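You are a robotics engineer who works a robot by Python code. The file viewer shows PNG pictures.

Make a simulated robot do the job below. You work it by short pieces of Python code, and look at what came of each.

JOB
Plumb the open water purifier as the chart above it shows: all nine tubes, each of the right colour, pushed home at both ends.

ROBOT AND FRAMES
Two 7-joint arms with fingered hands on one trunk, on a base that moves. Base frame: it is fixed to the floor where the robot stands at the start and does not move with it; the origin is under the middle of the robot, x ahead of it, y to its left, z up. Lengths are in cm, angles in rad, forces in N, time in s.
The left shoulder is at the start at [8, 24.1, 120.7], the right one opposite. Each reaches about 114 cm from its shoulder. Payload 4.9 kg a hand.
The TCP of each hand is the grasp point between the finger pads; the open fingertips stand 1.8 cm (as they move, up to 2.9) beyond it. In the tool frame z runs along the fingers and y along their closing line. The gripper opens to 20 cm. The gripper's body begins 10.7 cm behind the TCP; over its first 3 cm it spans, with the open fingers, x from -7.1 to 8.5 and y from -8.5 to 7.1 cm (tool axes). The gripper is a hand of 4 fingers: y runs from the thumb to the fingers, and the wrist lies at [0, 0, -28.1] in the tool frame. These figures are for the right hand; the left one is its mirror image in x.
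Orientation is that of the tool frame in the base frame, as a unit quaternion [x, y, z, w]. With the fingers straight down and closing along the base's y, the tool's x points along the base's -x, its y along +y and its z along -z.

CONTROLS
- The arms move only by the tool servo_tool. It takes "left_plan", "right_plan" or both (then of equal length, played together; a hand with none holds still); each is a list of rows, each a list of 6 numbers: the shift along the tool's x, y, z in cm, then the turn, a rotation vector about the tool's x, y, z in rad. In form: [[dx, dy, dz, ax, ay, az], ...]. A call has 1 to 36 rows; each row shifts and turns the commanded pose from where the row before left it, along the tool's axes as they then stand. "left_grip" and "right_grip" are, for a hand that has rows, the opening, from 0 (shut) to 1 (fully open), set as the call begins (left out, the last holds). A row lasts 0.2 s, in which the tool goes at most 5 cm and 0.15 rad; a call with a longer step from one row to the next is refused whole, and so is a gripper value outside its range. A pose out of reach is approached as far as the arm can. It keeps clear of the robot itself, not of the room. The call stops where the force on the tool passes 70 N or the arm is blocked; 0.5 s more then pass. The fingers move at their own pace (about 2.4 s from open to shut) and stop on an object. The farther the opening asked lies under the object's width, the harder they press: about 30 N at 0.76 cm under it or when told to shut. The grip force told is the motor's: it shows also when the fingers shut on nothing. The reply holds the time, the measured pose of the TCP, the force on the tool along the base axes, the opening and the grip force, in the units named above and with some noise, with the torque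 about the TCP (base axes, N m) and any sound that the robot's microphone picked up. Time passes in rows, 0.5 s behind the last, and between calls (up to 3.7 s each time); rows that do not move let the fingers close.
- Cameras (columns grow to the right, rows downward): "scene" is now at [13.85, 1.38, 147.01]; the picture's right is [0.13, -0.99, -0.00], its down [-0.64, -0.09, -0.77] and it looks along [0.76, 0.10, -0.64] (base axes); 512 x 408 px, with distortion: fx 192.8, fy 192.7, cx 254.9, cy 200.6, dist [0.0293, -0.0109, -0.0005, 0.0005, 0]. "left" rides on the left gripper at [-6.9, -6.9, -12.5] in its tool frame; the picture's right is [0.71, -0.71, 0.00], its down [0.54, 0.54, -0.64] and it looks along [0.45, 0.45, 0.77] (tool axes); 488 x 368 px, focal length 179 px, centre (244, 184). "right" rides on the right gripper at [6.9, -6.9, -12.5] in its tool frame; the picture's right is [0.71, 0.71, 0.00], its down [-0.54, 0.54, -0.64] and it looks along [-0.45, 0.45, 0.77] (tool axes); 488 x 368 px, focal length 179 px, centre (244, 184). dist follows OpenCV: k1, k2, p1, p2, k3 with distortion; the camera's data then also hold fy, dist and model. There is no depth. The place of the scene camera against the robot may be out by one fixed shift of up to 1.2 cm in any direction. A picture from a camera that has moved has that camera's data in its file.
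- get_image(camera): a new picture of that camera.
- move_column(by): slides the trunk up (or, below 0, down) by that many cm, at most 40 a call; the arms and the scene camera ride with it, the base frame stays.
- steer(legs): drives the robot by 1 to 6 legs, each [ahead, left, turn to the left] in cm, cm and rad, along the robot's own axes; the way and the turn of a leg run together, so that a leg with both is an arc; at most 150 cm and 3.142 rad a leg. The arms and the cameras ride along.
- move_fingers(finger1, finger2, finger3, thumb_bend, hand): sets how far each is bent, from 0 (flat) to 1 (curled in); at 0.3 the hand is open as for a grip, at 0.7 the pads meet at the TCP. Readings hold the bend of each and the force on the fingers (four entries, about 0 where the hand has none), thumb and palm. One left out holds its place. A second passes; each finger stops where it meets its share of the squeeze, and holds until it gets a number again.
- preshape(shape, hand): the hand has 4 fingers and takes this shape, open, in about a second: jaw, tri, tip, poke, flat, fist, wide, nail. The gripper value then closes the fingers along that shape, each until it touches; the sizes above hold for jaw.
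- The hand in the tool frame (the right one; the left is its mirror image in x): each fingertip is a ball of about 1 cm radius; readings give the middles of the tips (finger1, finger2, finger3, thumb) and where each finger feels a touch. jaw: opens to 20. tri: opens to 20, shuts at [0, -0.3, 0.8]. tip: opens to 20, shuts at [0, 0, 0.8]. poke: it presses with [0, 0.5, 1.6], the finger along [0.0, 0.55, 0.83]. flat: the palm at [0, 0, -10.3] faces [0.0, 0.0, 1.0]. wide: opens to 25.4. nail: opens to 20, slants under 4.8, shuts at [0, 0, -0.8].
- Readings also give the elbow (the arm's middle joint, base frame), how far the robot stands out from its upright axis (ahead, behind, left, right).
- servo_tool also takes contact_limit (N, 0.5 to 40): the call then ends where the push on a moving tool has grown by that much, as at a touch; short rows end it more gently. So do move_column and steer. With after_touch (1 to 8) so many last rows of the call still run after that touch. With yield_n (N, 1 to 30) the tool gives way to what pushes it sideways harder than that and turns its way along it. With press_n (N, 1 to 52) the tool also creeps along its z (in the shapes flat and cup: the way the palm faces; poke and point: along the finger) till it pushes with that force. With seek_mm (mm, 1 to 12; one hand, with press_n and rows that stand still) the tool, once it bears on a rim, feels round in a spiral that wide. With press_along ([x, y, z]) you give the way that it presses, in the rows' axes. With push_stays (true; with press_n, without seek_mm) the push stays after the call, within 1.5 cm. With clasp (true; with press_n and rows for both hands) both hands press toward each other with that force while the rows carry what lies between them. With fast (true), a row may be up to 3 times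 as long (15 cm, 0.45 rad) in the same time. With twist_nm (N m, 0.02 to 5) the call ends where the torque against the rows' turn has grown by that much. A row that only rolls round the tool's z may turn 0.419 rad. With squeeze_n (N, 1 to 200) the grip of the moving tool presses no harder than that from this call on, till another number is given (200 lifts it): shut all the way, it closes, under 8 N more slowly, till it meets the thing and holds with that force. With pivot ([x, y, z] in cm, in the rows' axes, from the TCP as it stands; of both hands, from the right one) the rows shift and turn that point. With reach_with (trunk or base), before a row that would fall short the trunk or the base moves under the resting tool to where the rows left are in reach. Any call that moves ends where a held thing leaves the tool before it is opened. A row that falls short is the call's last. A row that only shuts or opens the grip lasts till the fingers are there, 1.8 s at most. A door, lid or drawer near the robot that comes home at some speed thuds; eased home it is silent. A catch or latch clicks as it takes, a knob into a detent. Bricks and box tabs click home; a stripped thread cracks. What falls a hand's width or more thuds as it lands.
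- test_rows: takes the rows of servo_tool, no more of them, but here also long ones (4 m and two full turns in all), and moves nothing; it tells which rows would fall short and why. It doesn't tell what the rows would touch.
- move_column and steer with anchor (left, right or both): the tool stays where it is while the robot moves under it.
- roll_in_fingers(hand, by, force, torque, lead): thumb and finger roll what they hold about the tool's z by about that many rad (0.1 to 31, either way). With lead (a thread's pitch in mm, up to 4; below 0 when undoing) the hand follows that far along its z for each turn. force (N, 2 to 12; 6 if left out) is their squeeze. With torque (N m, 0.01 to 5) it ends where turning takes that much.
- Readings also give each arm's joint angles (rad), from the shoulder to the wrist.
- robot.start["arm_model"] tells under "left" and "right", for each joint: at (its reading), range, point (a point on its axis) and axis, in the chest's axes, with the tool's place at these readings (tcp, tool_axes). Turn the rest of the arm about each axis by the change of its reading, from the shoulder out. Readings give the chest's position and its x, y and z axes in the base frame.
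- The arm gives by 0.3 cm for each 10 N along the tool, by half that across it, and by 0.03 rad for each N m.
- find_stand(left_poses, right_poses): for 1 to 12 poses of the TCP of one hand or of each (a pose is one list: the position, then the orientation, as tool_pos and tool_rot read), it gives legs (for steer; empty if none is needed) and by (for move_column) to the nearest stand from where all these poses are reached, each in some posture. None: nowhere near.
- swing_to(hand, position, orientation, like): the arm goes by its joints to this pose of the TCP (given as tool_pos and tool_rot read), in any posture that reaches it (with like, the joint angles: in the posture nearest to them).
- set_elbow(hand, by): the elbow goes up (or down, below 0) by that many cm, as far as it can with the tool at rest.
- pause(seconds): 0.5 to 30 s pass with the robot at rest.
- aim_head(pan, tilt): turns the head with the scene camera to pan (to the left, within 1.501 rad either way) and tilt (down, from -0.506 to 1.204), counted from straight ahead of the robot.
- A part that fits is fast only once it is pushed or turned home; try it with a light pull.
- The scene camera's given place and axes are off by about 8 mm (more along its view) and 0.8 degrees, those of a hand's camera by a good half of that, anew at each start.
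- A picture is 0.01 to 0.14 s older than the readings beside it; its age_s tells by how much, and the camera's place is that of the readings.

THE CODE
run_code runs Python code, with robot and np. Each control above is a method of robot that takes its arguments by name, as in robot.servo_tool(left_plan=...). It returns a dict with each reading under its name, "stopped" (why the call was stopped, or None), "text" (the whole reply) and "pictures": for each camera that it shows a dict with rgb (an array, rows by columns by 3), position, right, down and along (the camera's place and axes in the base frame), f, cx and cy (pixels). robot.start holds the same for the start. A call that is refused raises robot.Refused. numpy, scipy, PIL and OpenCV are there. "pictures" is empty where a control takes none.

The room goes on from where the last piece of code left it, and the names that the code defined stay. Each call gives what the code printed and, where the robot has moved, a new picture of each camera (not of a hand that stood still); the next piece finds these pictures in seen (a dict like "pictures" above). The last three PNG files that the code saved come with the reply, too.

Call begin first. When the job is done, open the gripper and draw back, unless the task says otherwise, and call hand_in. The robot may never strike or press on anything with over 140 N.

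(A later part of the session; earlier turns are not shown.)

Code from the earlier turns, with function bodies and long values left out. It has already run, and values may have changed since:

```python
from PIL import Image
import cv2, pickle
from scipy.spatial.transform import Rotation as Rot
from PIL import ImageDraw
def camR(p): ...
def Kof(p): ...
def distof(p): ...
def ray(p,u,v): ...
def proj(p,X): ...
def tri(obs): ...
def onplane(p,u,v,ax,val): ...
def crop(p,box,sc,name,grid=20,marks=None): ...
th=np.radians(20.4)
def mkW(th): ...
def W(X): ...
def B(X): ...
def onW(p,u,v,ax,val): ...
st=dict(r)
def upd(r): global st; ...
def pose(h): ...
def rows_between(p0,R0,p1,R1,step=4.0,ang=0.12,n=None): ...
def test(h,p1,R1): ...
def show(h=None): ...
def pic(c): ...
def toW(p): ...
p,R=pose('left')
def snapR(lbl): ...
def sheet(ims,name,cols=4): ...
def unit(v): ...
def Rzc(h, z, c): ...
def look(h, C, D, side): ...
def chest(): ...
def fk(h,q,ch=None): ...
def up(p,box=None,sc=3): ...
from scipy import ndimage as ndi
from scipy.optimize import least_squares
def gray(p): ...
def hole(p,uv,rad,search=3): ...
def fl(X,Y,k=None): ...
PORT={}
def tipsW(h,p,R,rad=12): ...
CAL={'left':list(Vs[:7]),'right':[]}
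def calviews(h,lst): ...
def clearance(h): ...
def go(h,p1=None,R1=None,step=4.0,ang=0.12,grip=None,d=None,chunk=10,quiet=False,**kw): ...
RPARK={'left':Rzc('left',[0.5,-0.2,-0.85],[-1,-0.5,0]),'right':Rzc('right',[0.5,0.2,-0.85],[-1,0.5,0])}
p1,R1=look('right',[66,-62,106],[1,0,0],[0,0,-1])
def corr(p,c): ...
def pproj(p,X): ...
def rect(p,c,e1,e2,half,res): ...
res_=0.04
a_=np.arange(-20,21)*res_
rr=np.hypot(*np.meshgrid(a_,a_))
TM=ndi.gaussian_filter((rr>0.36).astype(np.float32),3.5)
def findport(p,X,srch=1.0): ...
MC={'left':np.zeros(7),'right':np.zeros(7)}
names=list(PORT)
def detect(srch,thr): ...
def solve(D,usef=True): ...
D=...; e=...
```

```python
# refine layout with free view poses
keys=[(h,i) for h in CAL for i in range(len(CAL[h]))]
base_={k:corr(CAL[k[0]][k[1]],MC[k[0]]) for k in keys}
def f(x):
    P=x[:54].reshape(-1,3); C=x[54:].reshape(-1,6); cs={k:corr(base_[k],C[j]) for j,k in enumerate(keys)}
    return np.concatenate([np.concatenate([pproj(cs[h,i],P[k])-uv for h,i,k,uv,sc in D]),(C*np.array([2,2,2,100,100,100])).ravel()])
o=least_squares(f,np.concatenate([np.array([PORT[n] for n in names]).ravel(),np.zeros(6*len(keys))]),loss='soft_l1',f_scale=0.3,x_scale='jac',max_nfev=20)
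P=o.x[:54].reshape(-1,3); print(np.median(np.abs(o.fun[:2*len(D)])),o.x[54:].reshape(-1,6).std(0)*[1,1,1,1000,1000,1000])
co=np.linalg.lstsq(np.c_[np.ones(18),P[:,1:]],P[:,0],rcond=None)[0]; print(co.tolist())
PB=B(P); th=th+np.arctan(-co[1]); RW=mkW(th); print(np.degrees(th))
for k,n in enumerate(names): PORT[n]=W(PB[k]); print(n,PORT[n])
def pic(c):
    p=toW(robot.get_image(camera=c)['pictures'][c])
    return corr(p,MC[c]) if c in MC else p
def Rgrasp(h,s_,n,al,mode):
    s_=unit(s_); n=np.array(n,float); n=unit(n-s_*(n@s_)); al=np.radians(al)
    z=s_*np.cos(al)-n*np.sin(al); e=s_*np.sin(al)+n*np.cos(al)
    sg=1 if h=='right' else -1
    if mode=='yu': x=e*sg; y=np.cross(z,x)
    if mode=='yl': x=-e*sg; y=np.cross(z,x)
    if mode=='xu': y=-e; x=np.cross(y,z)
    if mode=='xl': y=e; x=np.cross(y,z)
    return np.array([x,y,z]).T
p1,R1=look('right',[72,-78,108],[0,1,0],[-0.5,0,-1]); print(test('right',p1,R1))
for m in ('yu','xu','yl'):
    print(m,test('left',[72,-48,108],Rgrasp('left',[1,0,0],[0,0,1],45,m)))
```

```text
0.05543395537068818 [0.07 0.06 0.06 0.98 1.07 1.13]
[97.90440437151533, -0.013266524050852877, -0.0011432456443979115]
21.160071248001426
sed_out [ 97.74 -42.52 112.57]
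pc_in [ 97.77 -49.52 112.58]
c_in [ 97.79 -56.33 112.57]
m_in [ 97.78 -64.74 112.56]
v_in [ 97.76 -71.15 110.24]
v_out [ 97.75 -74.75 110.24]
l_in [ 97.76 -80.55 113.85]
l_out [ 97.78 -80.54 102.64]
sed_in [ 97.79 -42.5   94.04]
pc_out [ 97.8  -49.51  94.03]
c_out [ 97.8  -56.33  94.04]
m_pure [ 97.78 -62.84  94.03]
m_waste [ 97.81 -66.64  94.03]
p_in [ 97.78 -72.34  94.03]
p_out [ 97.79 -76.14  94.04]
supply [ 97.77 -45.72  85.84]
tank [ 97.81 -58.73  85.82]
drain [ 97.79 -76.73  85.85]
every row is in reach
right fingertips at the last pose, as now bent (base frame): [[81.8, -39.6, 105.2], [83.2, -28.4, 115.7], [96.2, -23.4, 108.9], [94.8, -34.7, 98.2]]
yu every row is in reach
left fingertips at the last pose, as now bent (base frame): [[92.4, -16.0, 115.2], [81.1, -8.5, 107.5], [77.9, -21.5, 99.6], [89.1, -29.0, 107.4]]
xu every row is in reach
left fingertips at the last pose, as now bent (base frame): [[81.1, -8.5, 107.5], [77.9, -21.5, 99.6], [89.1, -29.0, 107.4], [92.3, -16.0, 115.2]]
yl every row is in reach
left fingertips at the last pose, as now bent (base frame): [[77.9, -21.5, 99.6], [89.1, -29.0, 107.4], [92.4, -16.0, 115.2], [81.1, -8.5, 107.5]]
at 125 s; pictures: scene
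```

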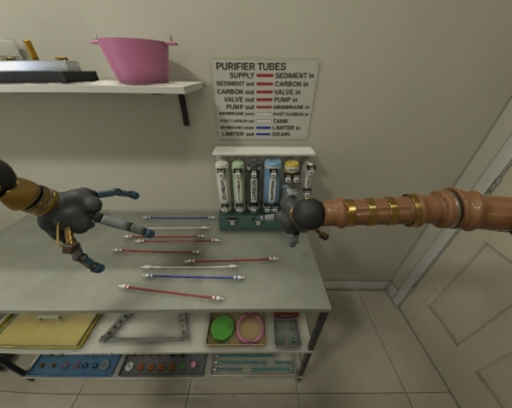

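```python
p1,R1=look('right',[72,-82,110],[0,1,0],[-0.5,0,-1]); go('right',p1,R1); show('right')
go('left',[74,-46,106],Rgrasp('left',[1,0,0],[0,0,1],45,'yu')); show('left')
def fing(h,wait=0.0,**k):
    if 't' in k: k['thumb_bend']=k.pop('t')
    for i in '123':
        if 'f'+i in k: k['finger'+i]=k.pop('f'+i)
    r=upd(robot.move_fingers(hand=h,**k))
    if wait: r=upd(robot.pause(seconds=wait))
    return r
def fshow(h): print(st[h+'_bend'],st[h+'_fingertips'],st[h+'_finger forces'],st[h+'_grip_width'],{k:v for k,v in st.items() if 'touch' in k})
def upright(p,sc=2,X=None,half=None):
    # rotate the picture so that world up is up
    X0=p['position']+p['along']*20 if X is None else np.array(X)
    a=pproj(p,X0); b=pproj(p,X0+[0,0,0.5]); d=b-a; ang=np.degrees(np.arctan2(d[0],-d[1]))
    half=half or 200
    M=cv2.getRotationMatrix2D((float(a[0]),float(a[1])),ang,sc); M[:,2]+=np.array([half*sc,half*sc])-a
    return Image.fromarray(cv2.warpAffine(p['rgb'],M,(int(2*half*sc),int(2*half*sc)),flags=cv2.INTER_CUBIC))
fing('left',1.0,f3=1.0,f1=0.55,f2=0.6,t=0.6); fshow('left'); a=pic('right')
fing('left',1.0,f1=0.82); fshow('left'); b=pic('right')
X=pose('left')[0]
sheet([upright(a,4,X,90),upright(b,4,X,90)],'a.png',2)
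```

```text
right p [ 71.79 -66.12 109.51] x [-0.87 -0.46 -0.17] y [-0.39  0.46  0.8 ] z [-0.29  0.76 -0.58] F [-0.54  0.53 -0.2 ] w 20.01 ff 0.0 
   q [ 0.9   1.4  -1.31  1.7   2.29 -1.43 -1.32] elbow [  47.53 -111.89  115.23]
t 128.6 base [  9.16 -55.5 ] -0.009 chest z 121.94
left p [ 73.97 -46.1  106.14] x [-0.71  0.01 -0.71] y [0.   1.   0.01] z [ 0.71  0.   -0.71] F [ 0.32 -0.02  0.8 ] w 19.99 ff 0.0 
   q [ 0.66  1.26 -1.26  2.4   0.71 -1.97  2.9 ] elbow [ 54.17  -8.65 108.62]
t 132.5 base [  9.16 -55.5 ] -0.009 chest z 121.09
[0.55, 0.6, 0.75, 0.6] [[-4.72, -0.02, 0.93], [-0.07, 3.52, 0.76], [0.53, 0.06, -0.76], [0.04, -3.5, 0.8]] [0.0, 0.0, 0.0, 0.2, 0.0, 0.1] 4.36 {}
[0.81, 0.6, 1.0, 0.61] [[1.19, -0.02, -1.29], [-0.07, 3.52, 0.76], [-2.46, 0.0, -5.81], [0.04, -3.5, 0.8]] [0.0, 0.1, 0.0, 0.1, 0.1, 0.0] 2.8 {}
at 137 s; pictures: scene, right, left, a.png
```

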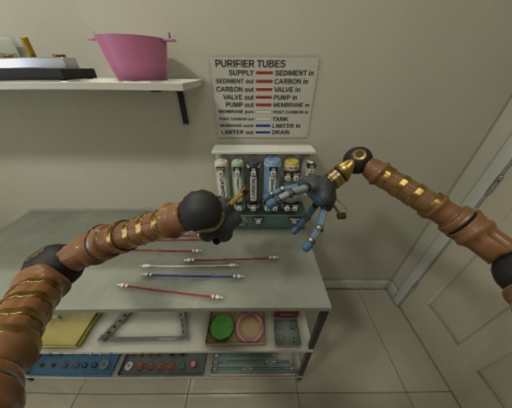

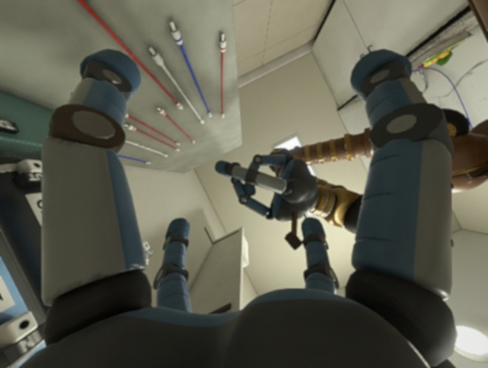

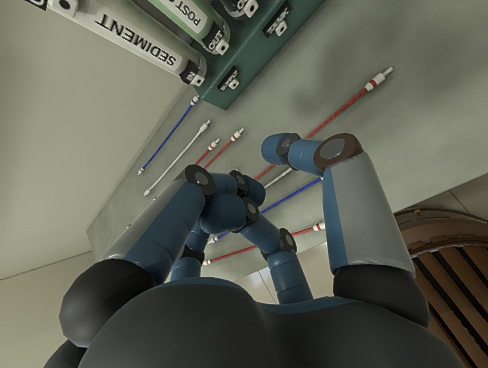

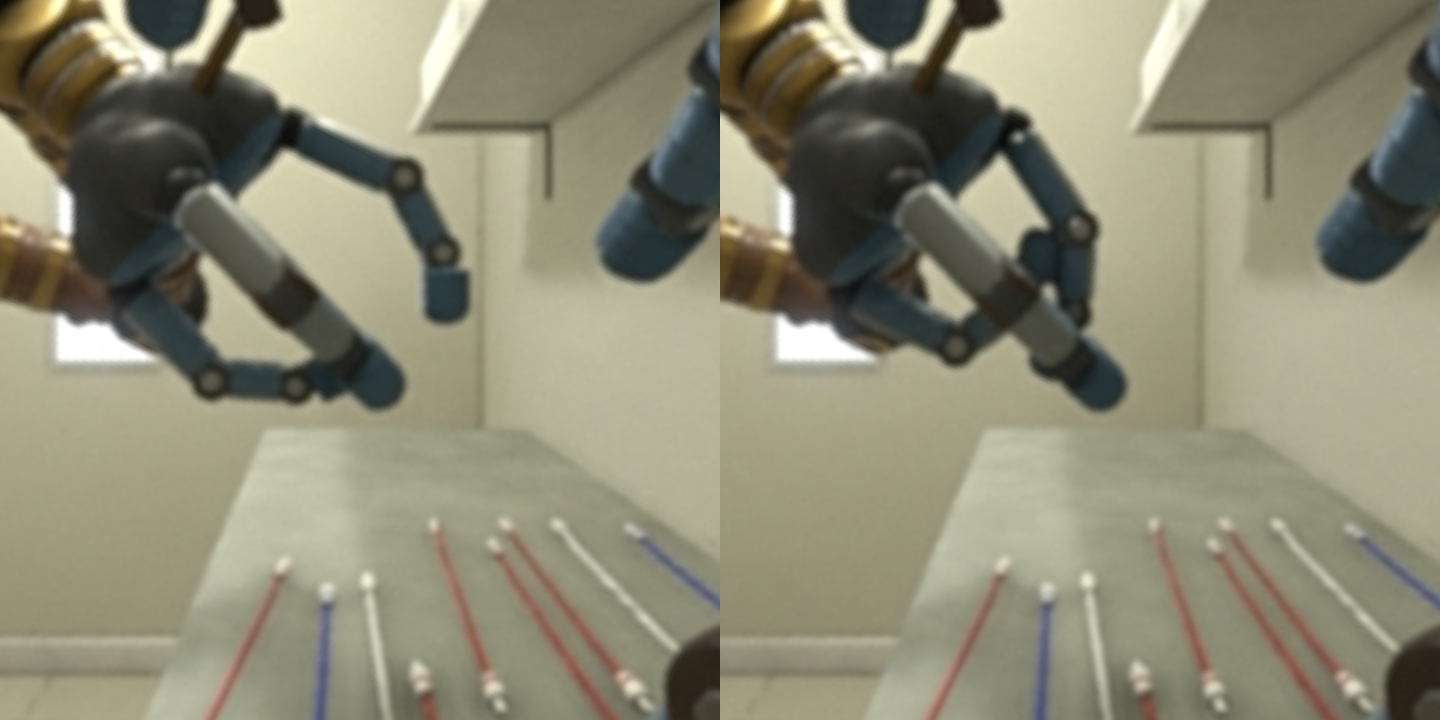

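```python
ims=[]
fing('left',0.5,f1=0.87); fshow('left'); ims.append(upright(pic('right'),4,X,70))
fing('left',0.5,f1=0.92); fshow('left'); ims.append(upright(pic('right'),4,X,70))
fing('left',1.0,f1=0.55); fing('left',2.0,f3=0.55); 
fing('left',1.5,f1=1.0); fing('left',1.0,f3=0.85); fshow('left'); ims.append(upright(pic('right'),4,X,70)); a=pic('left')
fing('left',0.5,f3=0.9); fshow('left'); ims.append(upright(pic('right'),4,X,70))
sheet(ims,'a.png',2); print(st['text'])
```

```text
[0.85, 0.6, 1.0, 0.61] [[1.54, 0.06, -2.13], [-0.07, 3.52, 0.76], [-2.46, 0.0, -5.81], [0.05, -3.09, 0.58]] [0.0, 0.1, 0.1, 0.1, 0.1, 0.0] 2.94 {}
[0.87, 0.6, 1.0, 0.61] [[1.69, 0.04, -2.76], [-0.07, 3.52, 0.76], [-2.61, 0.04, -5.93], [0.05, -3.09, 0.58]] [0.1, 0.0, 0.0, 0.0, 0.0, 0.0] 3.37 {}
[1.0, 0.6, 0.84, 0.6] [[2.46, 0.04, -5.81], [-0.07, 3.52, 0.76], [-1.47, -0.09, -1.91], [0.04, -3.53, 0.78]] [0.1, 0.1, 0.0, 0.1, 0.1, 0.0] 6.36 {}
[1.0, 0.6, 0.86, 0.61] [[2.45, -0.06, -5.93], [-0.07, 3.52, 0.76], [-1.73, 0.07, -2.56], [0.03, -2.99, 0.44]] [0.1, 0.1, 0.1, 0.1, 0.1, 0.1] 5.97 {}
t: 151.9
left_tool_pos: [85.65, -16.29, 106.12]
left_tool_rot: [-0.167, 0.909, 0.073, 0.375]
left_wrist_force: [0.2, 0.2, -0.8]
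left_mean force: [0.03, -0.04, 0.54]
left_moment: [-0.01, -0.01, 0.04]
left_grip_width: 5.97
left_finger_force: 0.1
left_shape: fingers
left_bend: [1.0, 0.6, 0.86, 0.61]
left_finger forces: [0.1, 0.1, 0.1, 0.1, 0.1, 0.1]
left_fingertips: [[2.45, -0.06, -5.93], [-0.07, 3.52, 0.76], [-1.73, 0.07, -2.56], [0.03, -2.99, 0.44]]
left_joint angles: [0.656, 1.264, -1.26, 2.398, 0.714, -1.967, 2.901]
left_elbow: [53.64, 11.49, 108.62]
right_tool_pos: [90.96, -35.93, 109.48]
right_tool_rot: [-0.4, 0.792, 0.446, -0.118]
right_wrist_force: [-0.6, -0.1, -0.4]
right_mean force: [0.02, -0.14, 0.21]
right_moment: [-0.05, -0.01, 0.02]
right_grip_width: 20.01
right_finger_force: 0.0
right_shape: jaw
right_bend: [0.3, 0.3, 0.3, 0.3]
right_finger forces: [0.0, 0.0, 0.0, 0.0, 0.0, 0.0]
right_fingertips: [[11.0, -0.03, 0.82], [-0.01, 10.85, 0.73], [-11.03, 0.06, 0.75], [0.01, -11.08, 0.73]]
right_joint angles: [0.897, 1.4, -1.295, 1.705, 2.297, -1.433, -1.314]
right_elbow: [84.52, -87.41, 114.42]
trunk travel left (down, up): [-22.8, 61.2]
robot x, y, heading: [28.58, -48.45, 0.36]
stands out: [77.2, 30.0, 55.8, 65.3]
chest position: [29.22, -48.13, 121.09]
chest axes: [[0.9363, 0.3511, -0.0047], [-0.3511, 0.9363, 0.0006], [0.0047, 0.0011, 1.0]]
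head pan, tilt: [0.0, 0.6]
at 152 s; pictures: scene, left, a.png
```

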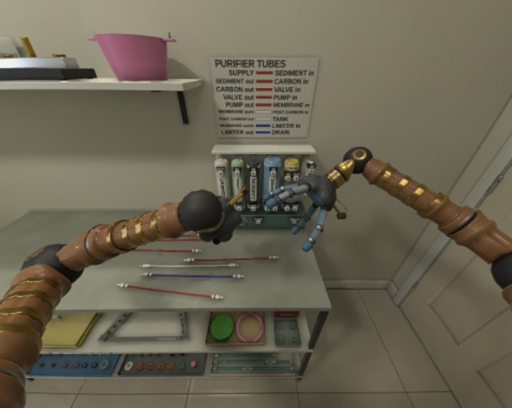

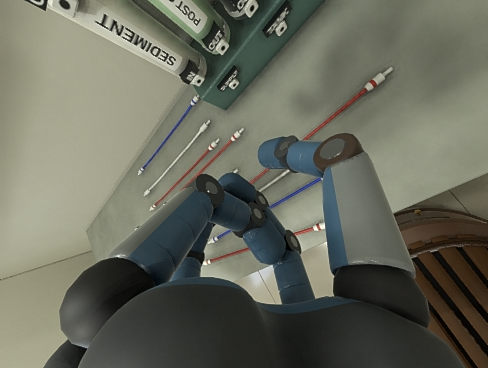

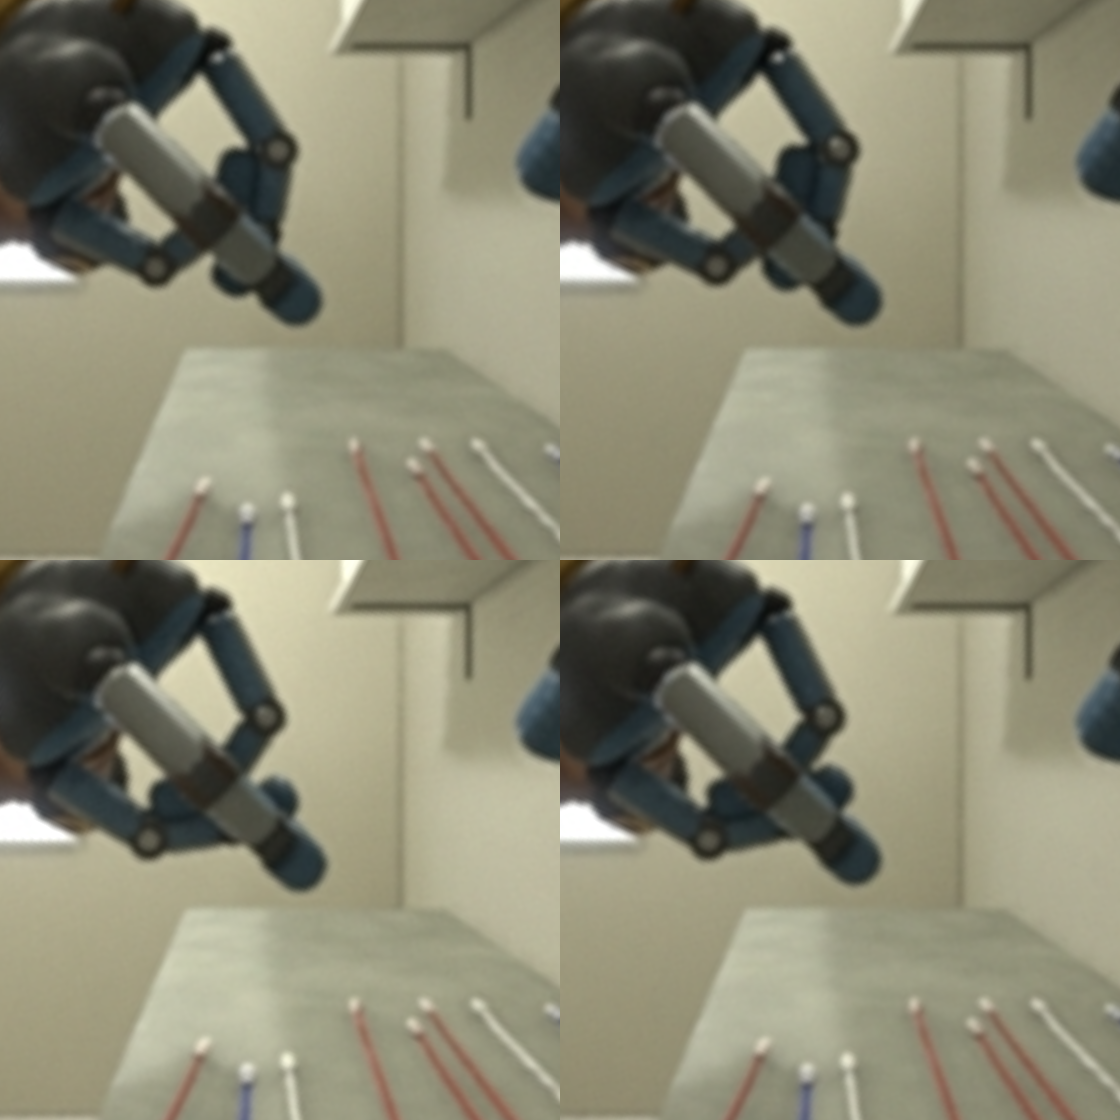

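```python
fing('left',0.5,f3=0.82,t=0.6); fshow('left')
go('right',[66,-98,110],RPARK['right']); show('right')
s0=unit([2.5,-42.8,0]); G=Rgrasp('left',s0,[0,0,1],48,'yu')
print(test('left',[82,-62,90],G))
go('left',[82,-62,90],G); show('left'); upd(robot.pause(seconds=0.5)); T1=pic('left')
go('left',[79,-62,84],G); show('left'); upd(robot.pause(seconds=0.5)); T2=pic('left')
go('left',[84,-58,84],G); show('left'); upd(robot.pause(seconds=0.5)); T3=pic('left')
sheet([crop(p,(140,40,360,220),3,None) for p in (T1,T2,T3)],'a.png',3)
```

```text
[1.0, 0.6, 0.82, 0.61] [[2.5, -0.03, -5.82], [-0.07, 3.52, 0.76], [-1.15, -0.04, -1.34], [0.03, -2.99, 0.44]] [0.0, 0.0, 0.0, 0.0, 0.0, 0.0] 5.91 {}
right p [ 65.93 -97.79 110.23] x [-0.26  0.96  0.07] y [0.83 0.19 0.52] z [ 0.49  0.19 -0.85] F [ 0.86 -0.55 -0.6 ] w 20.01 ff 0.1 
   q [ 1.71  1.85 -1.37  2.27  1.78 -0.99  0.38] elbow [  15.08 -122.25  134.31]
t 158.1 base [  9.16 -55.5 ] -0.009 chest z 120.84
every row is in reach
left fingertips at the last pose, as now bent (base frame): [[96.7, -22.9, 92.6], [102.5, -27.2, 89.5], [99.0, -28.1, 91.9], [96.5, -29.7, 89.7]]
left p [ 82.04 -61.94  90.18] x [-0.04  0.74 -0.67] y [ 1.    0.06 -0.  ] z [ 0.04 -0.67 -0.74] F [-0.24  0.2  -0.1 ] w 5.91 ff 0.0 
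   q [ 0.6   1.19 -1.39  1.64  1.58 -1.13  0.98] elbow [ 54.43 -11.47 104.81]
t 161.8 base [  9.16 -55.5 ] -0.009 chest z 120.93
left p [ 79.04 -61.91  83.91] x [-0.05  0.74 -0.67] y [1.   0.06 0.  ] z [ 0.04 -0.67 -0.74] F [-0.52  0.31 -0.2 ] w 5.91 ff 0.1 
   q [ 0.66  1.1  -1.48  1.7   1.5  -1.07  0.98] elbow [ 52.1  -10.4  101.22]
t 163.6 base [  9.16 -55.5 ] -0.009 chest z 120.78
left p [ 83.94 -58.15  83.7 ] x [-0.04  0.74 -0.67] y [ 1.    0.06 -0.  ] z [ 0.04 -0.66 -0.75] F [-0.2  -0.24 -0.3 ] w 5.91 ff 0.0 
   q [ 0.65  1.12 -1.44  1.55  1.58 -1.11  0.83] elbow [ 52.54 -10.49 102.13]
t 165.0 base [  9.16 -55.5 ] -0.009 chest z 120.82
at 165 s; pictures: scene, right, left, a.png
```

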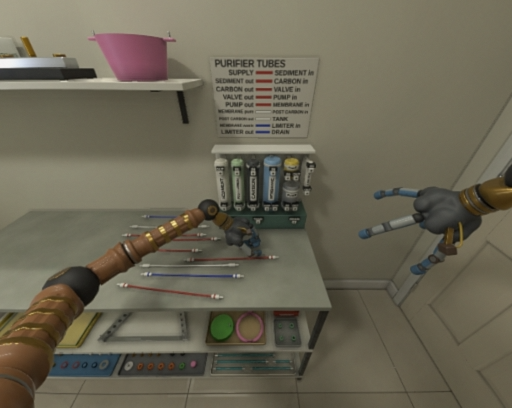

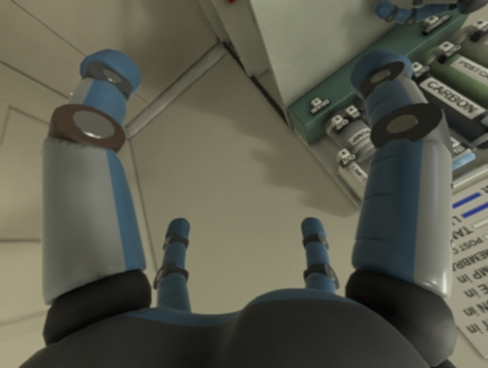

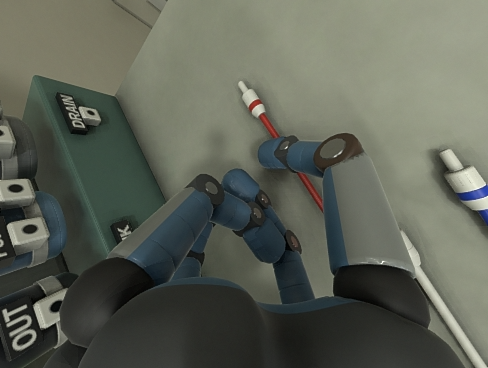

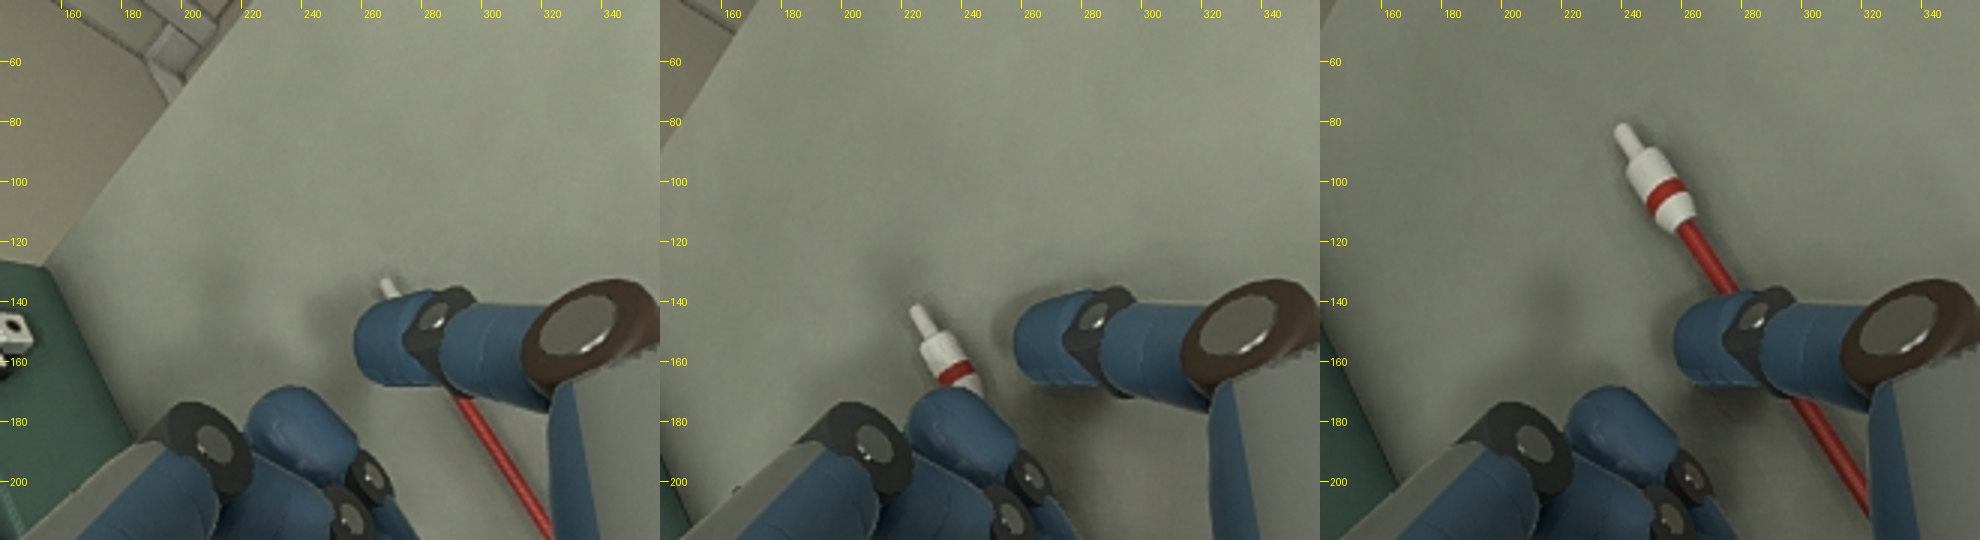

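```python
print(tri([(T1,268,134),(T2,225,143),(T3,240,82.5)]))
print(tri([(T2,238,165.5),(T3,255,104.5)]))
sheet([crop(T2,(205,125,265,185),12,None,grid=5),crop(T3,(220,70,280,130),12,None,grid=5)],'a.png',2)
crop(T3,(420,130,488,230),10,'b.png',grid=5)
```

```text
(array([ 80.28, -67.34,  80.73]), [array([ 0. , -0.5]), array([0. , 0.5]), array([0. , 0.1])])
(array([ 80.08, -64.27,  80.97]), [array([-0.1, -0. ]), array([0.1, 0. ])])
at 165 s; pictures: a.png, b.png
```

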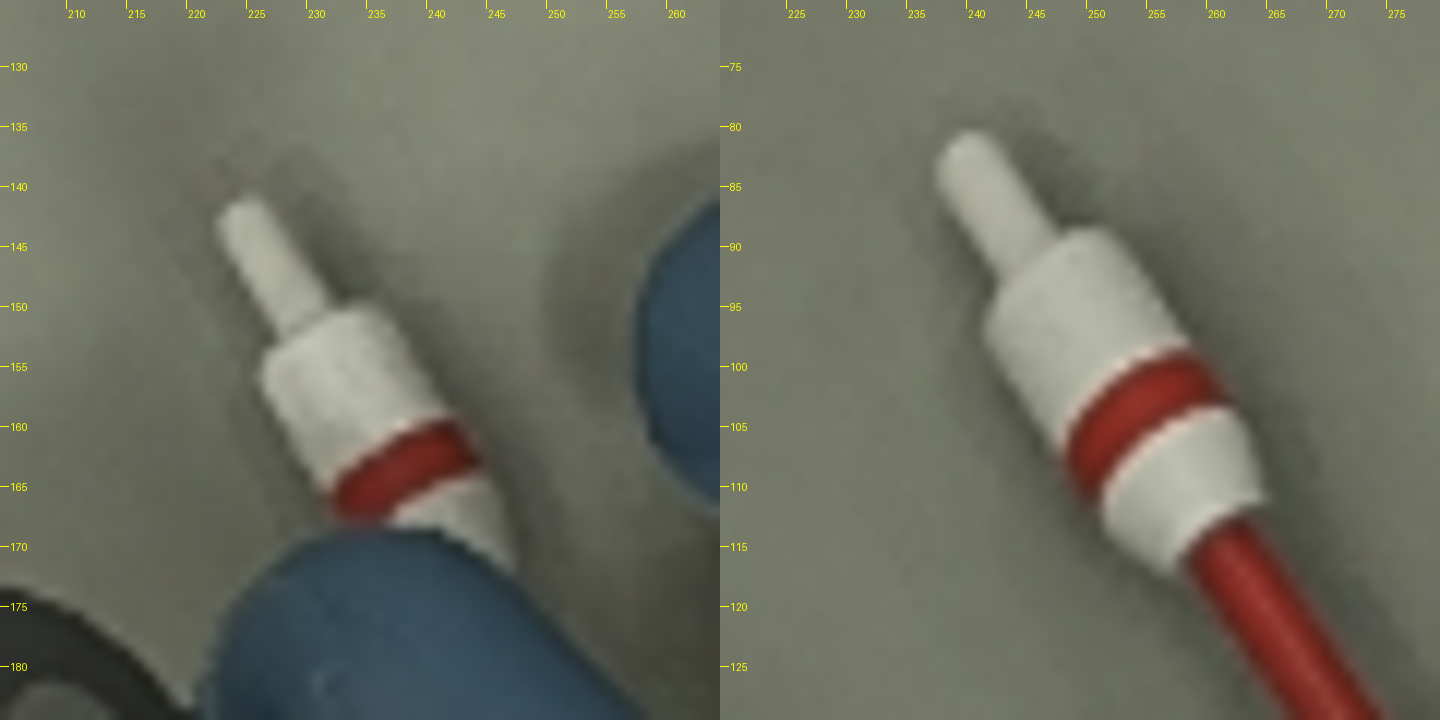

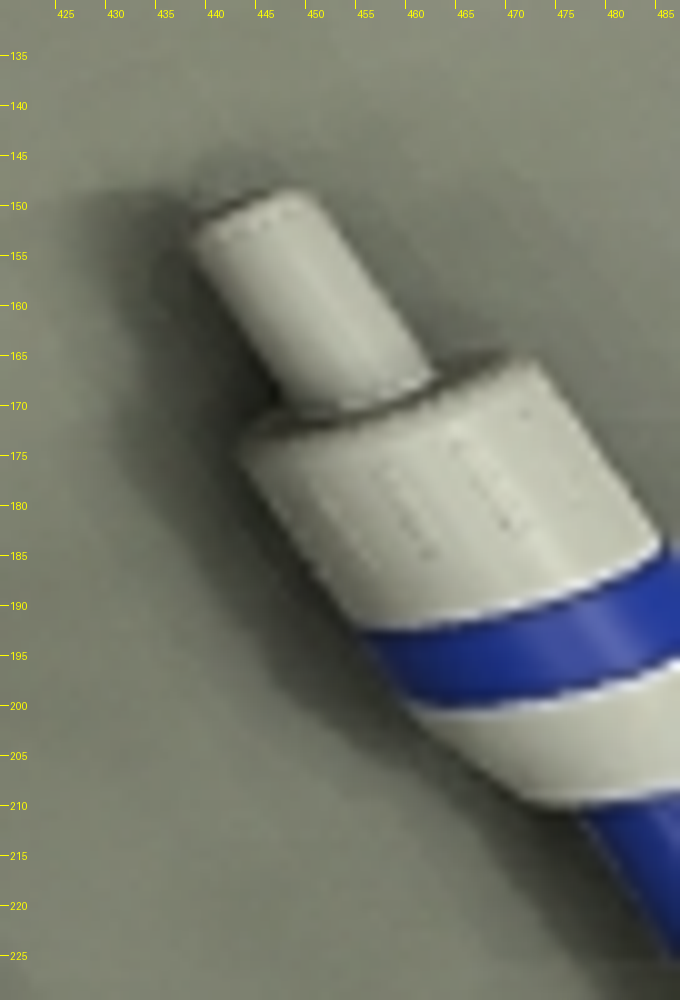

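```python
DIM=dict(rs=0.31,ls=1.45,R=0.68,a1=2.75,a2=3.25,a3=4.1,rb=0.48)
def white(p):
    if '_w' not in p: p['_w']=ndi.gaussian_filter(p['rgb'].astype(np.float32)[:,:,:].min(2)*0.6+p['rgb'].astype(np.float32).mean(2)*0.4,0.5)
    return p['_w']
def plugpts(C,tip,s_,dm=DIM,ring=True):
    # 3D edge points, with a 3D direction that points from white to darker
    s_=unit(s_); out=[]
    w=C-(tip-2*s_); wp=w-s_*(w@s_); dist=np.linalg.norm(wp); wp/=dist; m=np.cross(s_,wp)
    def side(a,r,tag):
        k=r/dist
        for sg in(1,-1):
            d=sg*m*np.sqrt(1-k*k)+wp*k; out.append((tip-a*s_+r*d,s_,d,tag))
    for a in np.linspace(0.25,dm['ls']-0.35,6): side(a,dm['rs'],0)
    for a in np.linspace(dm['ls']+0.2,dm['a1']-0.15,6): side(a,dm['R'],1)
    def circ(a,r,sgn,tag,far=False,lim=1.0,n=5):
        for t in np.linspace(-lim,lim,n):
            d=np.cos(t)*wp*(-1 if far else 1)+np.sin(t)*m; out.append((tip-a*s_+r*d,np.cross(s_,d),sgn*s_,tag))
    front=(C-tip)@s_>0
    circ(0.0,dm['rs']*0.8,1,2,far=front,lim=0.8)
    if ring:
        circ(dm['a1'],dm['R'],-1,3,n=7); circ(dm['a2'],dm['R'],1,4,n=7)
    return out
def edge_meas(p,pts,rng,thr=4):
    g=white(p); P=np.array([x[0] for x in pts]); T=np.array([x[1] for x in pts]); N=np.array([x[2] for x in pts])
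    uv=pproj(p,P); t=pproj(p,P+0.01*T)-uv; n0=pproj(p,P+0.01*N)-uv
    n=np.c_[-t[:,1],t[:,0]]; n/=np.linalg.norm(n,axis=1)[:,None]; n*=np.sign((n*n0).sum(1))[:,None]
    o=np.arange(-rng-0.5,rng+0.51,0.125); S_=uv[:,None,:]+o[None,:,None]*n[:,None,:]
    I=ndi.map_coordinates(g,[S_[...,1],S_[...,0]],order=3,mode='nearest'); G=I[:,:-8]-I[:,8:]; oo=o[4:-4]
    j=(G*(1-0.3*(oo/rng)**2)).argmax(1); mag=G[np.arange(len(j)),j]
    ok=(mag>thr)&(j>0)&(j<len(oo)-1)
    return uv+oo[j][:,None]*n,n,mag,ok
def dirof(az,el): return np.array([np.cos(el)*np.cos(az),np.cos(el)*np.sin(az),np.sin(el)])
def fitgen(views,par,x0,prior,ring=True,rngs=(3,2,1.5,1.2),occl=None):
    # par(x)->(tip,s,dims); prior(x)->residuals
    x=np.array(x0,float)
    for rng in rngs:
        tip,s_,dm=par(x); M=[]
        for p in views:
            pts=plugpts(p['position'],tip,s_,dm,ring); e,n,mag,ok=edge_meas(p,pts,rng)
            if occl is not None: ok&=~occl(p,np.array([q[0] for q in pts]))
            M.append((e,n,np.minimum(mag/15,1)*ok))
        def f(x):
            tip,s_,dm=par(x); r=[]
            for p,(e,n,w) in zip(views,M):
                P=np.array([q[0] for q in plugpts(p['position'],tip,s_,dm,ring)]); r.append(((pproj(p,P)-e)*n).sum(1)*w)
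            return np.concatenate(r+[prior(x)])
        o=least_squares(f,x,loss='soft_l1',f_scale=0.25,max_nfev=25); x=o.x
    w=np.concatenate([m[2] for m in M]); r=o.fun[:len(w)][w>0]
    return x,(int((w>0).sum()),len(w),round(float(np.median(np.abs(r))),2) if len(r) else 9)
def overlay(p,tip,s_,half=30,sc=8,dm=DIM,extra=None,cen=None):
    c=pproj(p,tip-1.5*unit(s_) if cen is None else cen); box=(int(c[0])-half,int(c[1])-half,int(c[0])+half,int(c[1])+half)
    im=crop(p,box,sc,None,grid=10); d=ImageDraw.Draw(im)
    def dot(uv,col):
        x=(uv[0]+.5-box[0])*sc;y=(uv[1]+.5-box[1])*sc; d.ellipse([x-1.5,y-1.5,x+1.5,y+1.5],fill=col)
    for q in plugpts(p['position'],tip,s_,dm): dot(pproj(p,q[0]),(0,255,0))
    if extra is not None:
        for X in extra: dot(pproj(p,X),(255,0,255))
    return im
def par(x):
    dm=dict(DIM); dm.update(rs=x[5],R=x[6],a1=x[7],a2=x[8]); return x[:3],dirof(x[3],x[4]),dm
x,info=fitgen([T2,T3],par,[80.28,-67.5,80.73,np.arctan2(s0[1],s0[0]),0,0.31,0.68,2.85,3.35],lambda x:np.zeros(0)); print(np.round(x,3).tolist(),info)
sheet([overlay(p,par(x)[0],par(x)[1],dm=par(x)[2],sc=10) for p in (T2,T3)],'a.png',2)
tip,s_,_=par(x)
for nm,uv in (('front',(229.8,152.8)),('back',(244,172))):
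    X=onplane(T2,*uv,2,tip[2]); print(nm,(tip-X)@s_)
for nm,uv in (('front',(246,92.5)),('back',(261,114.5))):
    X=onplane(T3,*uv,2,tip[2]); print(nm,(tip-X)@s_)
```

```text
[80.363, -67.557, 80.506, -1.54, 0.03, 0.288, 0.693, 2.865, 3.443] (85, 86, 0.09)
front 1.3655544216373183
back 4.188923982046166
front 1.3690953263567016
back 4.2934938887308745
at 165 s; pictures: a.png
```

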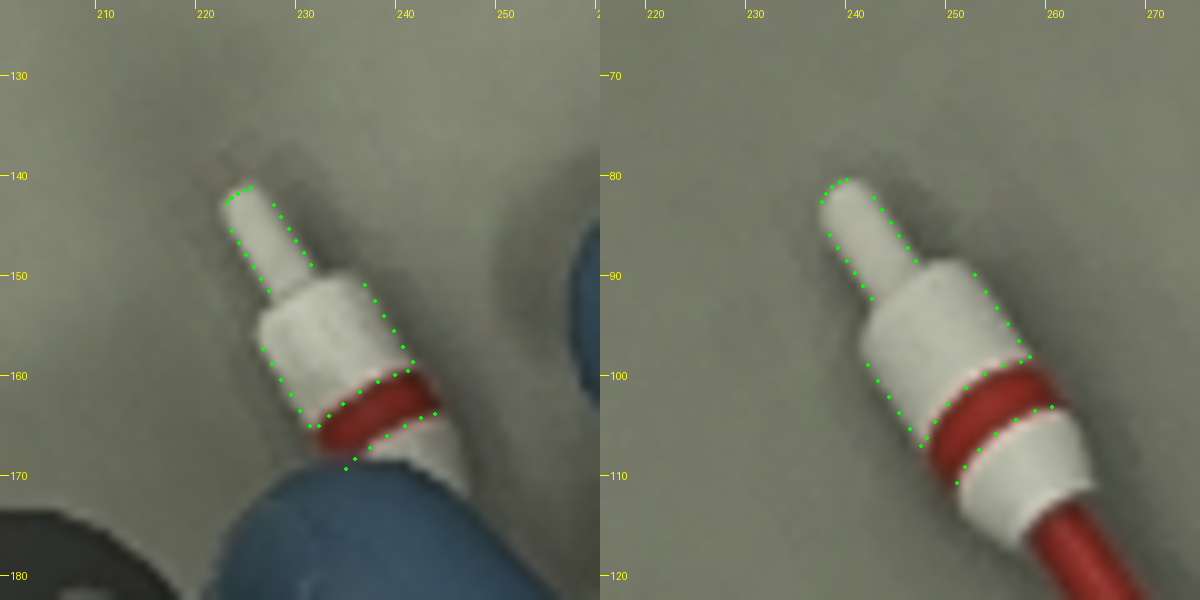

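```python
DIM.update(rs=0.29,ls=1.4,R=0.695,a1=2.865,a2=3.44,a3=4.2)
fing('left',0.3,t=0.55,f2=0.55); fing('left',0.3,t=0.62,f2=0.62); fshow('left')
tipA=x[:3].copy(); sA=dirof(x[3],0); GA=2.9
G=Rgrasp('left',sA,[0,0,1],48,'yu')
def tcp_for(pinch,R): return np.array(pinch)-R@np.array([0,0,0.8])
pin=tipA-GA*sA
go('left',tcp_for([pin[0],pin[1],83.2],G),G); go('left',tcp_for([pin[0],pin[1],82.0],G),G,step=1); show('left')
r=go('left',tcp_for([pin[0],pin[1],80.4],G),G,step=0.15,contact_limit=3,chunk=36); show('left'); fshow('left')
p,R=pose('left'); print('tips',[p+R@np.array(t) for t in st['left_fingertips']])
```

```text
Traceback (most recent call last):
  File "code22", line 3, in <module>
    fing('left',0.3,t=0.55,f2=0.55); fing('left',0.3,t=0.62,f2=0.62); fshow('left')
    ~~~~^^^^^^^^^^^^^^^^^^^^^^^^^^^
  File "code17", line 9, in fing
    if wait: r=upd(robot.pause(seconds=wait))
                   ~~~~~~~~~~~^^^^^^^^^^^^^^
Refused: 0.3 is not a number from 0.5 to 30
at 167 s; pictures: scene, left
```

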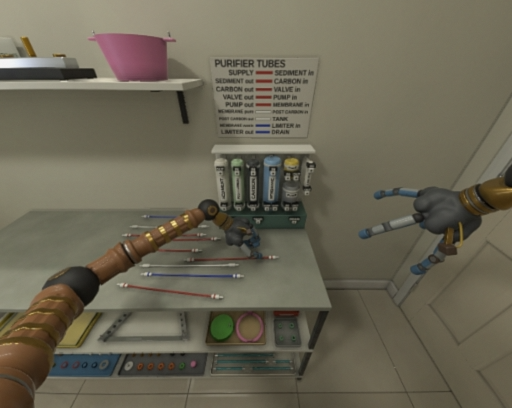

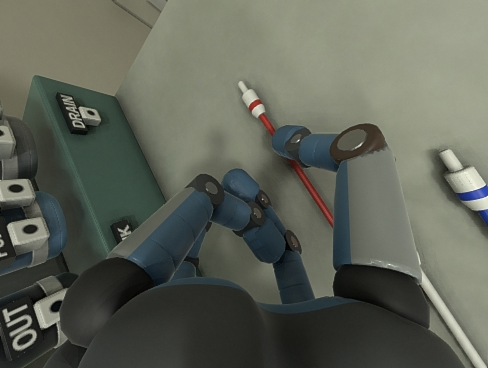

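```python
fing('left',0.5,t=0.62,f2=0.62); fshow('left')
tipA=x[:3].copy(); sA=dirof(x[3],0); GA=2.9
G=Rgrasp('left',sA,[0,0,1],48,'yu')
def tcp_for(pinch,R): return np.array(pinch)-R@np.array([0,0,0.8])
pin=tipA-GA*sA
go('left',tcp_for([pin[0],pin[1],83.4],G),G); go('left',tcp_for([pin[0],pin[1],82.0],G),G,step=1); show('left')
r=go('left',tcp_for([pin[0],pin[1],80.4],G),G,step=0.15,contact_limit=3,chunk=36); show('left'); fshow('left')
p,R=pose('left'); print('tips',[p+R@np.array(t) for t in st['left_fingertips']])
```

```text
[1.0, 0.62, 0.82, 0.63] [[2.5, -0.03, -5.82], [0.04, 2.99, 0.79], [-1.15, -0.04, -1.34], [0.05, -2.52, 0.42]] [0.1, 0.0, 0.0, 0.0, 0.1, 0.0] 5.75 {}
left p [ 80.34 -64.1   82.54] x [-0.02  0.74 -0.67] y [ 1.    0.03 -0.  ] z [ 0.02 -0.67 -0.74] F [ 0.06 -0.13  0.5 ] w 5.75 ff 0.0 
   q [ 0.59  1.1  -1.47  1.61  1.52 -1.07  0.93] elbow [ 53.59 -12.59 100.85]
t 170.0 base [  9.16 -55.5 ] -0.009 chest z 120.73
STOPPED: stopped in row 9 (left hand): the force on the tool changed by as much as was asked; the commanded pose now lies on the row's line, as far along as the tool got
go: off by [ 0.   -0.01  0.79] 0.007
left p [ 80.26 -64.14  81.78] x [-0.02  0.74 -0.67] y [1.   0.03 0.  ] z [ 0.02 -0.67 -0.74] F [-0.15 -1.77  4.4 ] w 5.75 ff 1.9 
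   q [ 0.59  1.09 -1.47  1.61  1.5  -1.05  0.92] elbow [ 52.97 -12.8  100.39]
t 172.3 base [  9.16 -55.5 ] -0.011 chest z 120.73
[1.0, 0.62, 0.82, 0.63] [[2.5, -0.03, -5.82], [0.0, 2.93, 0.93], [-1.15, -0.04, -1.34], [0.05, -2.52, 0.42]] [0.1, 4.2, 0.1, 0.0, 0.1, 0.0] 5.75 {'left_touch': [None, [0.53, 2.8, 1.97], None, None]}
tips [array([ 80.04, -58.37,  84.4 ]), array([ 83.21, -64.67,  81.1 ]), array([ 80.21, -64.08,  83.54]), array([ 77.75, -64.46,  81.43])]
at 172 s; pictures: scene, left
```

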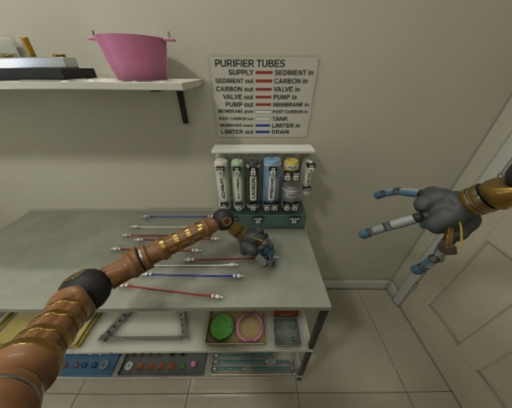

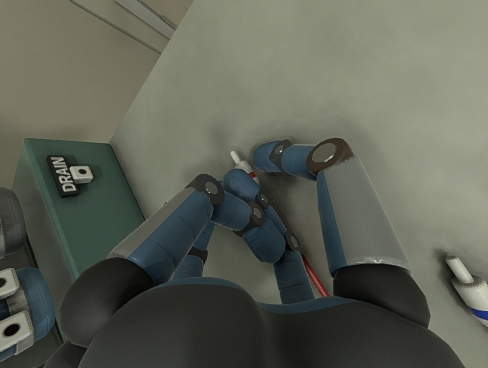

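```python
ZT=79.97
go('left',d=[0,0,8])
fing('left',1.0,f3=0.6); fing('left',1.0,f1=0.6)
upd(robot.preshape(shape='tip',hand='left')); upd(robot.servo_tool(left_plan=[[0]*6],left_grip=0.2,squeeze_n=30)); fshow('left')
fing('left',2.5,f1=1.0); fshow('left')
fing('left',2.0,f3=0.82); fshow('left')
fing('left',0.5,t=0.62,f2=0.62); fshow('left')
```

```text
[0.0, 0.62, 0.0, 0.62] [[-14.09, -0.06, -0.89], [0.05, 2.88, 0.83], [14.13, -0.05, -0.82], [-0.04, -3.01, 0.84]] [0.1, 0.0, 0.1, 0.1, 0.0, 0.0] 4.07 {}
[0.9, 0.62, 0.0, 0.62] [[2.36, 0.05, -3.23], [-0.01, 3.04, 0.9], [14.12, -0.03, -0.9], [-0.04, -3.01, 0.84]] [0.0, 0.1, 0.0, 0.0, 0.0, 0.1] 4.16 {}
[1.0, 0.62, 0.77, 0.62] [[2.66, -0.04, -5.77], [-0.01, 3.04, 0.9], [-0.2, 0.02, -0.67], [-0.04, -3.01, 0.84]] [0.0, 0.0, 0.0, 0.1, 0.0, 0.1] 6.14 {}
[1.0, 0.62, 0.81, 0.63] [[2.47, -0.01, -5.85], [-0.01, 3.04, 0.9], [-1.19, -0.01, -1.37], [-0.05, -2.6, 0.51]] [0.1, 0.0, 0.1, 0.1, 0.0, 0.0] 5.73 {}
at 191 s; pictures: scene, left
```

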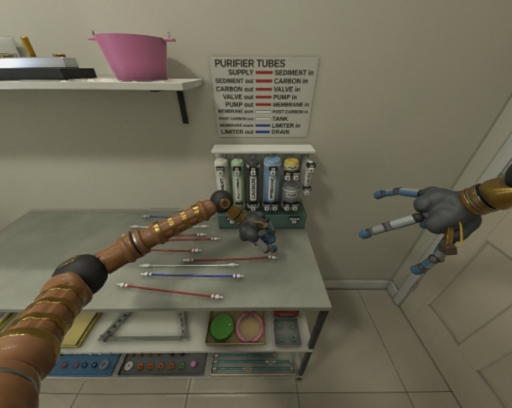

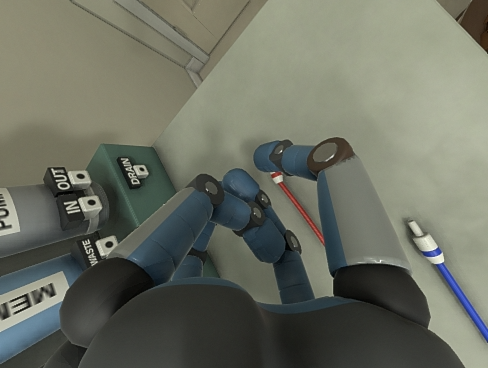

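```python
go('left',d=[0,0,4])
fing('left',2.0,f3=0.6); fing('left',3.0,f1=0.6,t=0.55,f2=0.55); fshow('left')
G=Rgrasp('left',sA,[0,0,1],48,'xu'); print(test('left',[78,-62,94],G))
fing('left',2.5,t=1.0); fshow('left')
fing('left',2.0,f2=0.82); fshow('left')
fing('left',0.5,f1=0.62,f3=0.62); fshow('left')
go('left',[78,-62,94],G); show('left')
```

```text
[0.6, 0.55, 0.6, 0.55] [[-3.49, 0.04, 0.8], [-0.04, 4.71, 0.78], [3.54, 0.0, 0.77], [-0.02, -4.64, 0.75]] [0.0, 0.0, 0.0, 0.0, 0.0, 0.1] 4.33 {}
every row is in reach
left fingertips at the last pose, as now bent (base frame): [[98.1, -28.8, 93.3], [93.7, -26.9, 90.1], [91.8, -31.5, 93.3], [96.4, -33.4, 96.4]]
[0.6, 0.55, 0.6, 1.0] [[-3.49, 0.04, 0.8], [-0.04, 4.71, 0.78], [3.54, 0.0, 0.77], [-0.01, 3.39, -4.94]] [0.0, 0.0, 0.1, 0.0, 0.0, 0.0] 5.92 {}
[0.6, 0.76, 0.6, 0.99] [[-3.49, 0.04, 0.8], [-0.02, 0.09, -0.45], [3.54, 0.0, 0.77], [-0.03, 3.21, -5.11]] [0.0, 0.0, 0.0, 0.0, 0.1, 0.1] 6.06 {}
[0.62, 0.76, 0.62, 1.0] [[-2.88, 0.0, 0.83], [-0.02, 0.09, -0.45], [3.03, 0.0, 0.81], [0.01, 3.23, -5.06]] [0.1, 0.0, 0.1, 0.1, 0.0, 0.0] 5.85 {}
left p [ 77.78 -61.79  93.83] x [-1.   -0.03 -0.  ] y [-0.02  0.74 -0.67] z [ 0.02 -0.67 -0.74] F [-0.27  0.96 -0.8 ] w 5.89 ff 0.0 
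   q [ 0.65  1.22 -1.39  1.78  1.59 -1.16  2.64] elbow [ 54.14  -9.47 106.26]
t 211.1 base [  9.16 -55.5 ] -0.009 chest z 120.93
at 211 s; pictures: scene, left
```

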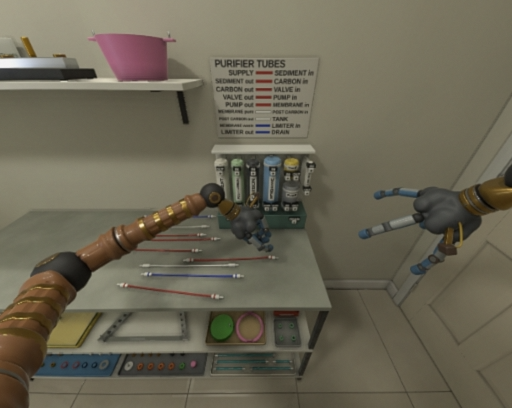

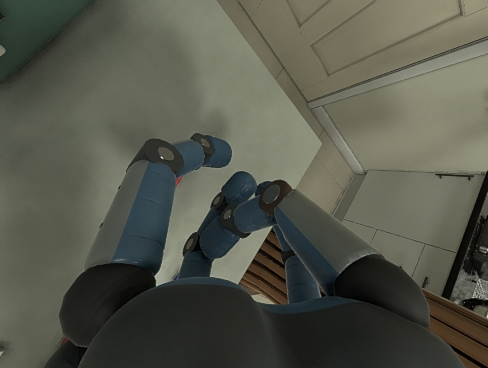

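```python
fing('left',1.5,f2=0.55); fing('left',3.0,t=0.55)
G=Rgrasp('left',sA,[0,0,1],48,'yu'); go('left',[80,-62,90],G)
fing('left',3.0,f1=1.0); fing('left',2.0,f3=0.82); fshow('left')
for b in (0.6,0.63,0.65,0.67,0.69):
    fing('left',0.5,t=b,f2=b); fshow('left')
fing('left',0.5,t=0.62,f2=0.62); fshow('left')
```

```text
[1.0, 0.55, 0.81, 0.55] [[2.49, 0.03, -5.78], [0.01, 4.66, 0.87], [-1.23, 0.06, -1.34], [-0.06, -4.66, 0.81]] [0.1, 0.0, 0.0, 0.0, 0.0, 0.0] 6.97 {}
[1.0, 0.6, 0.81, 0.61] [[2.49, 0.03, -5.78], [-0.02, 3.48, 0.79], [-1.23, 0.06, -1.34], [-0.01, -2.97, 0.58]] [0.0, 0.0, 0.0, 0.1, 0.0, 0.0] 5.91 {}
[1.0, 0.63, 0.81, 0.64] [[2.49, 0.03, -5.78], [0.12, 2.65, 0.85], [-1.23, 0.06, -1.34], [0.0, -2.42, 0.52]] [0.0, 0.1, 0.0, 0.0, 0.0, 0.0] 5.67 {}
[1.0, 0.65, 0.81, 0.66] [[2.49, 0.03, -5.78], [-0.02, 2.25, 0.78], [-1.23, 0.06, -1.34], [-0.01, -2.0, 0.43]] [0.0, 0.0, 0.0, 0.0, 0.1, 0.0] 5.56 {}
[1.0, 0.67, 0.81, 0.69] [[2.49, 0.03, -5.78], [-0.03, 1.8, 0.8], [-1.23, 0.06, -1.34], [-0.05, -1.53, 0.54]] [0.1, 0.1, 0.0, 0.1, 0.0, 0.0] 5.44 {}
[1.0, 0.69, 0.81, 0.7] [[2.49, 0.03, -5.78], [0.02, 1.23, 0.79], [-1.23, 0.06, -1.34], [0.0, -0.85, 0.53]] [0.1, 0.0, 0.0, 0.0, 0.0, 0.0] 5.33 {}
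[1.0, 0.62, 0.81, 0.62] [[2.49, 0.03, -5.78], [0.02, 2.95, 0.86], [-1.23, 0.06, -1.34], [0.01, -2.51, 0.49]] [0.1, 0.0, 0.1, 0.0, 0.0, 0.0] 5.67 {}
at 238 s; pictures: scene, left
```

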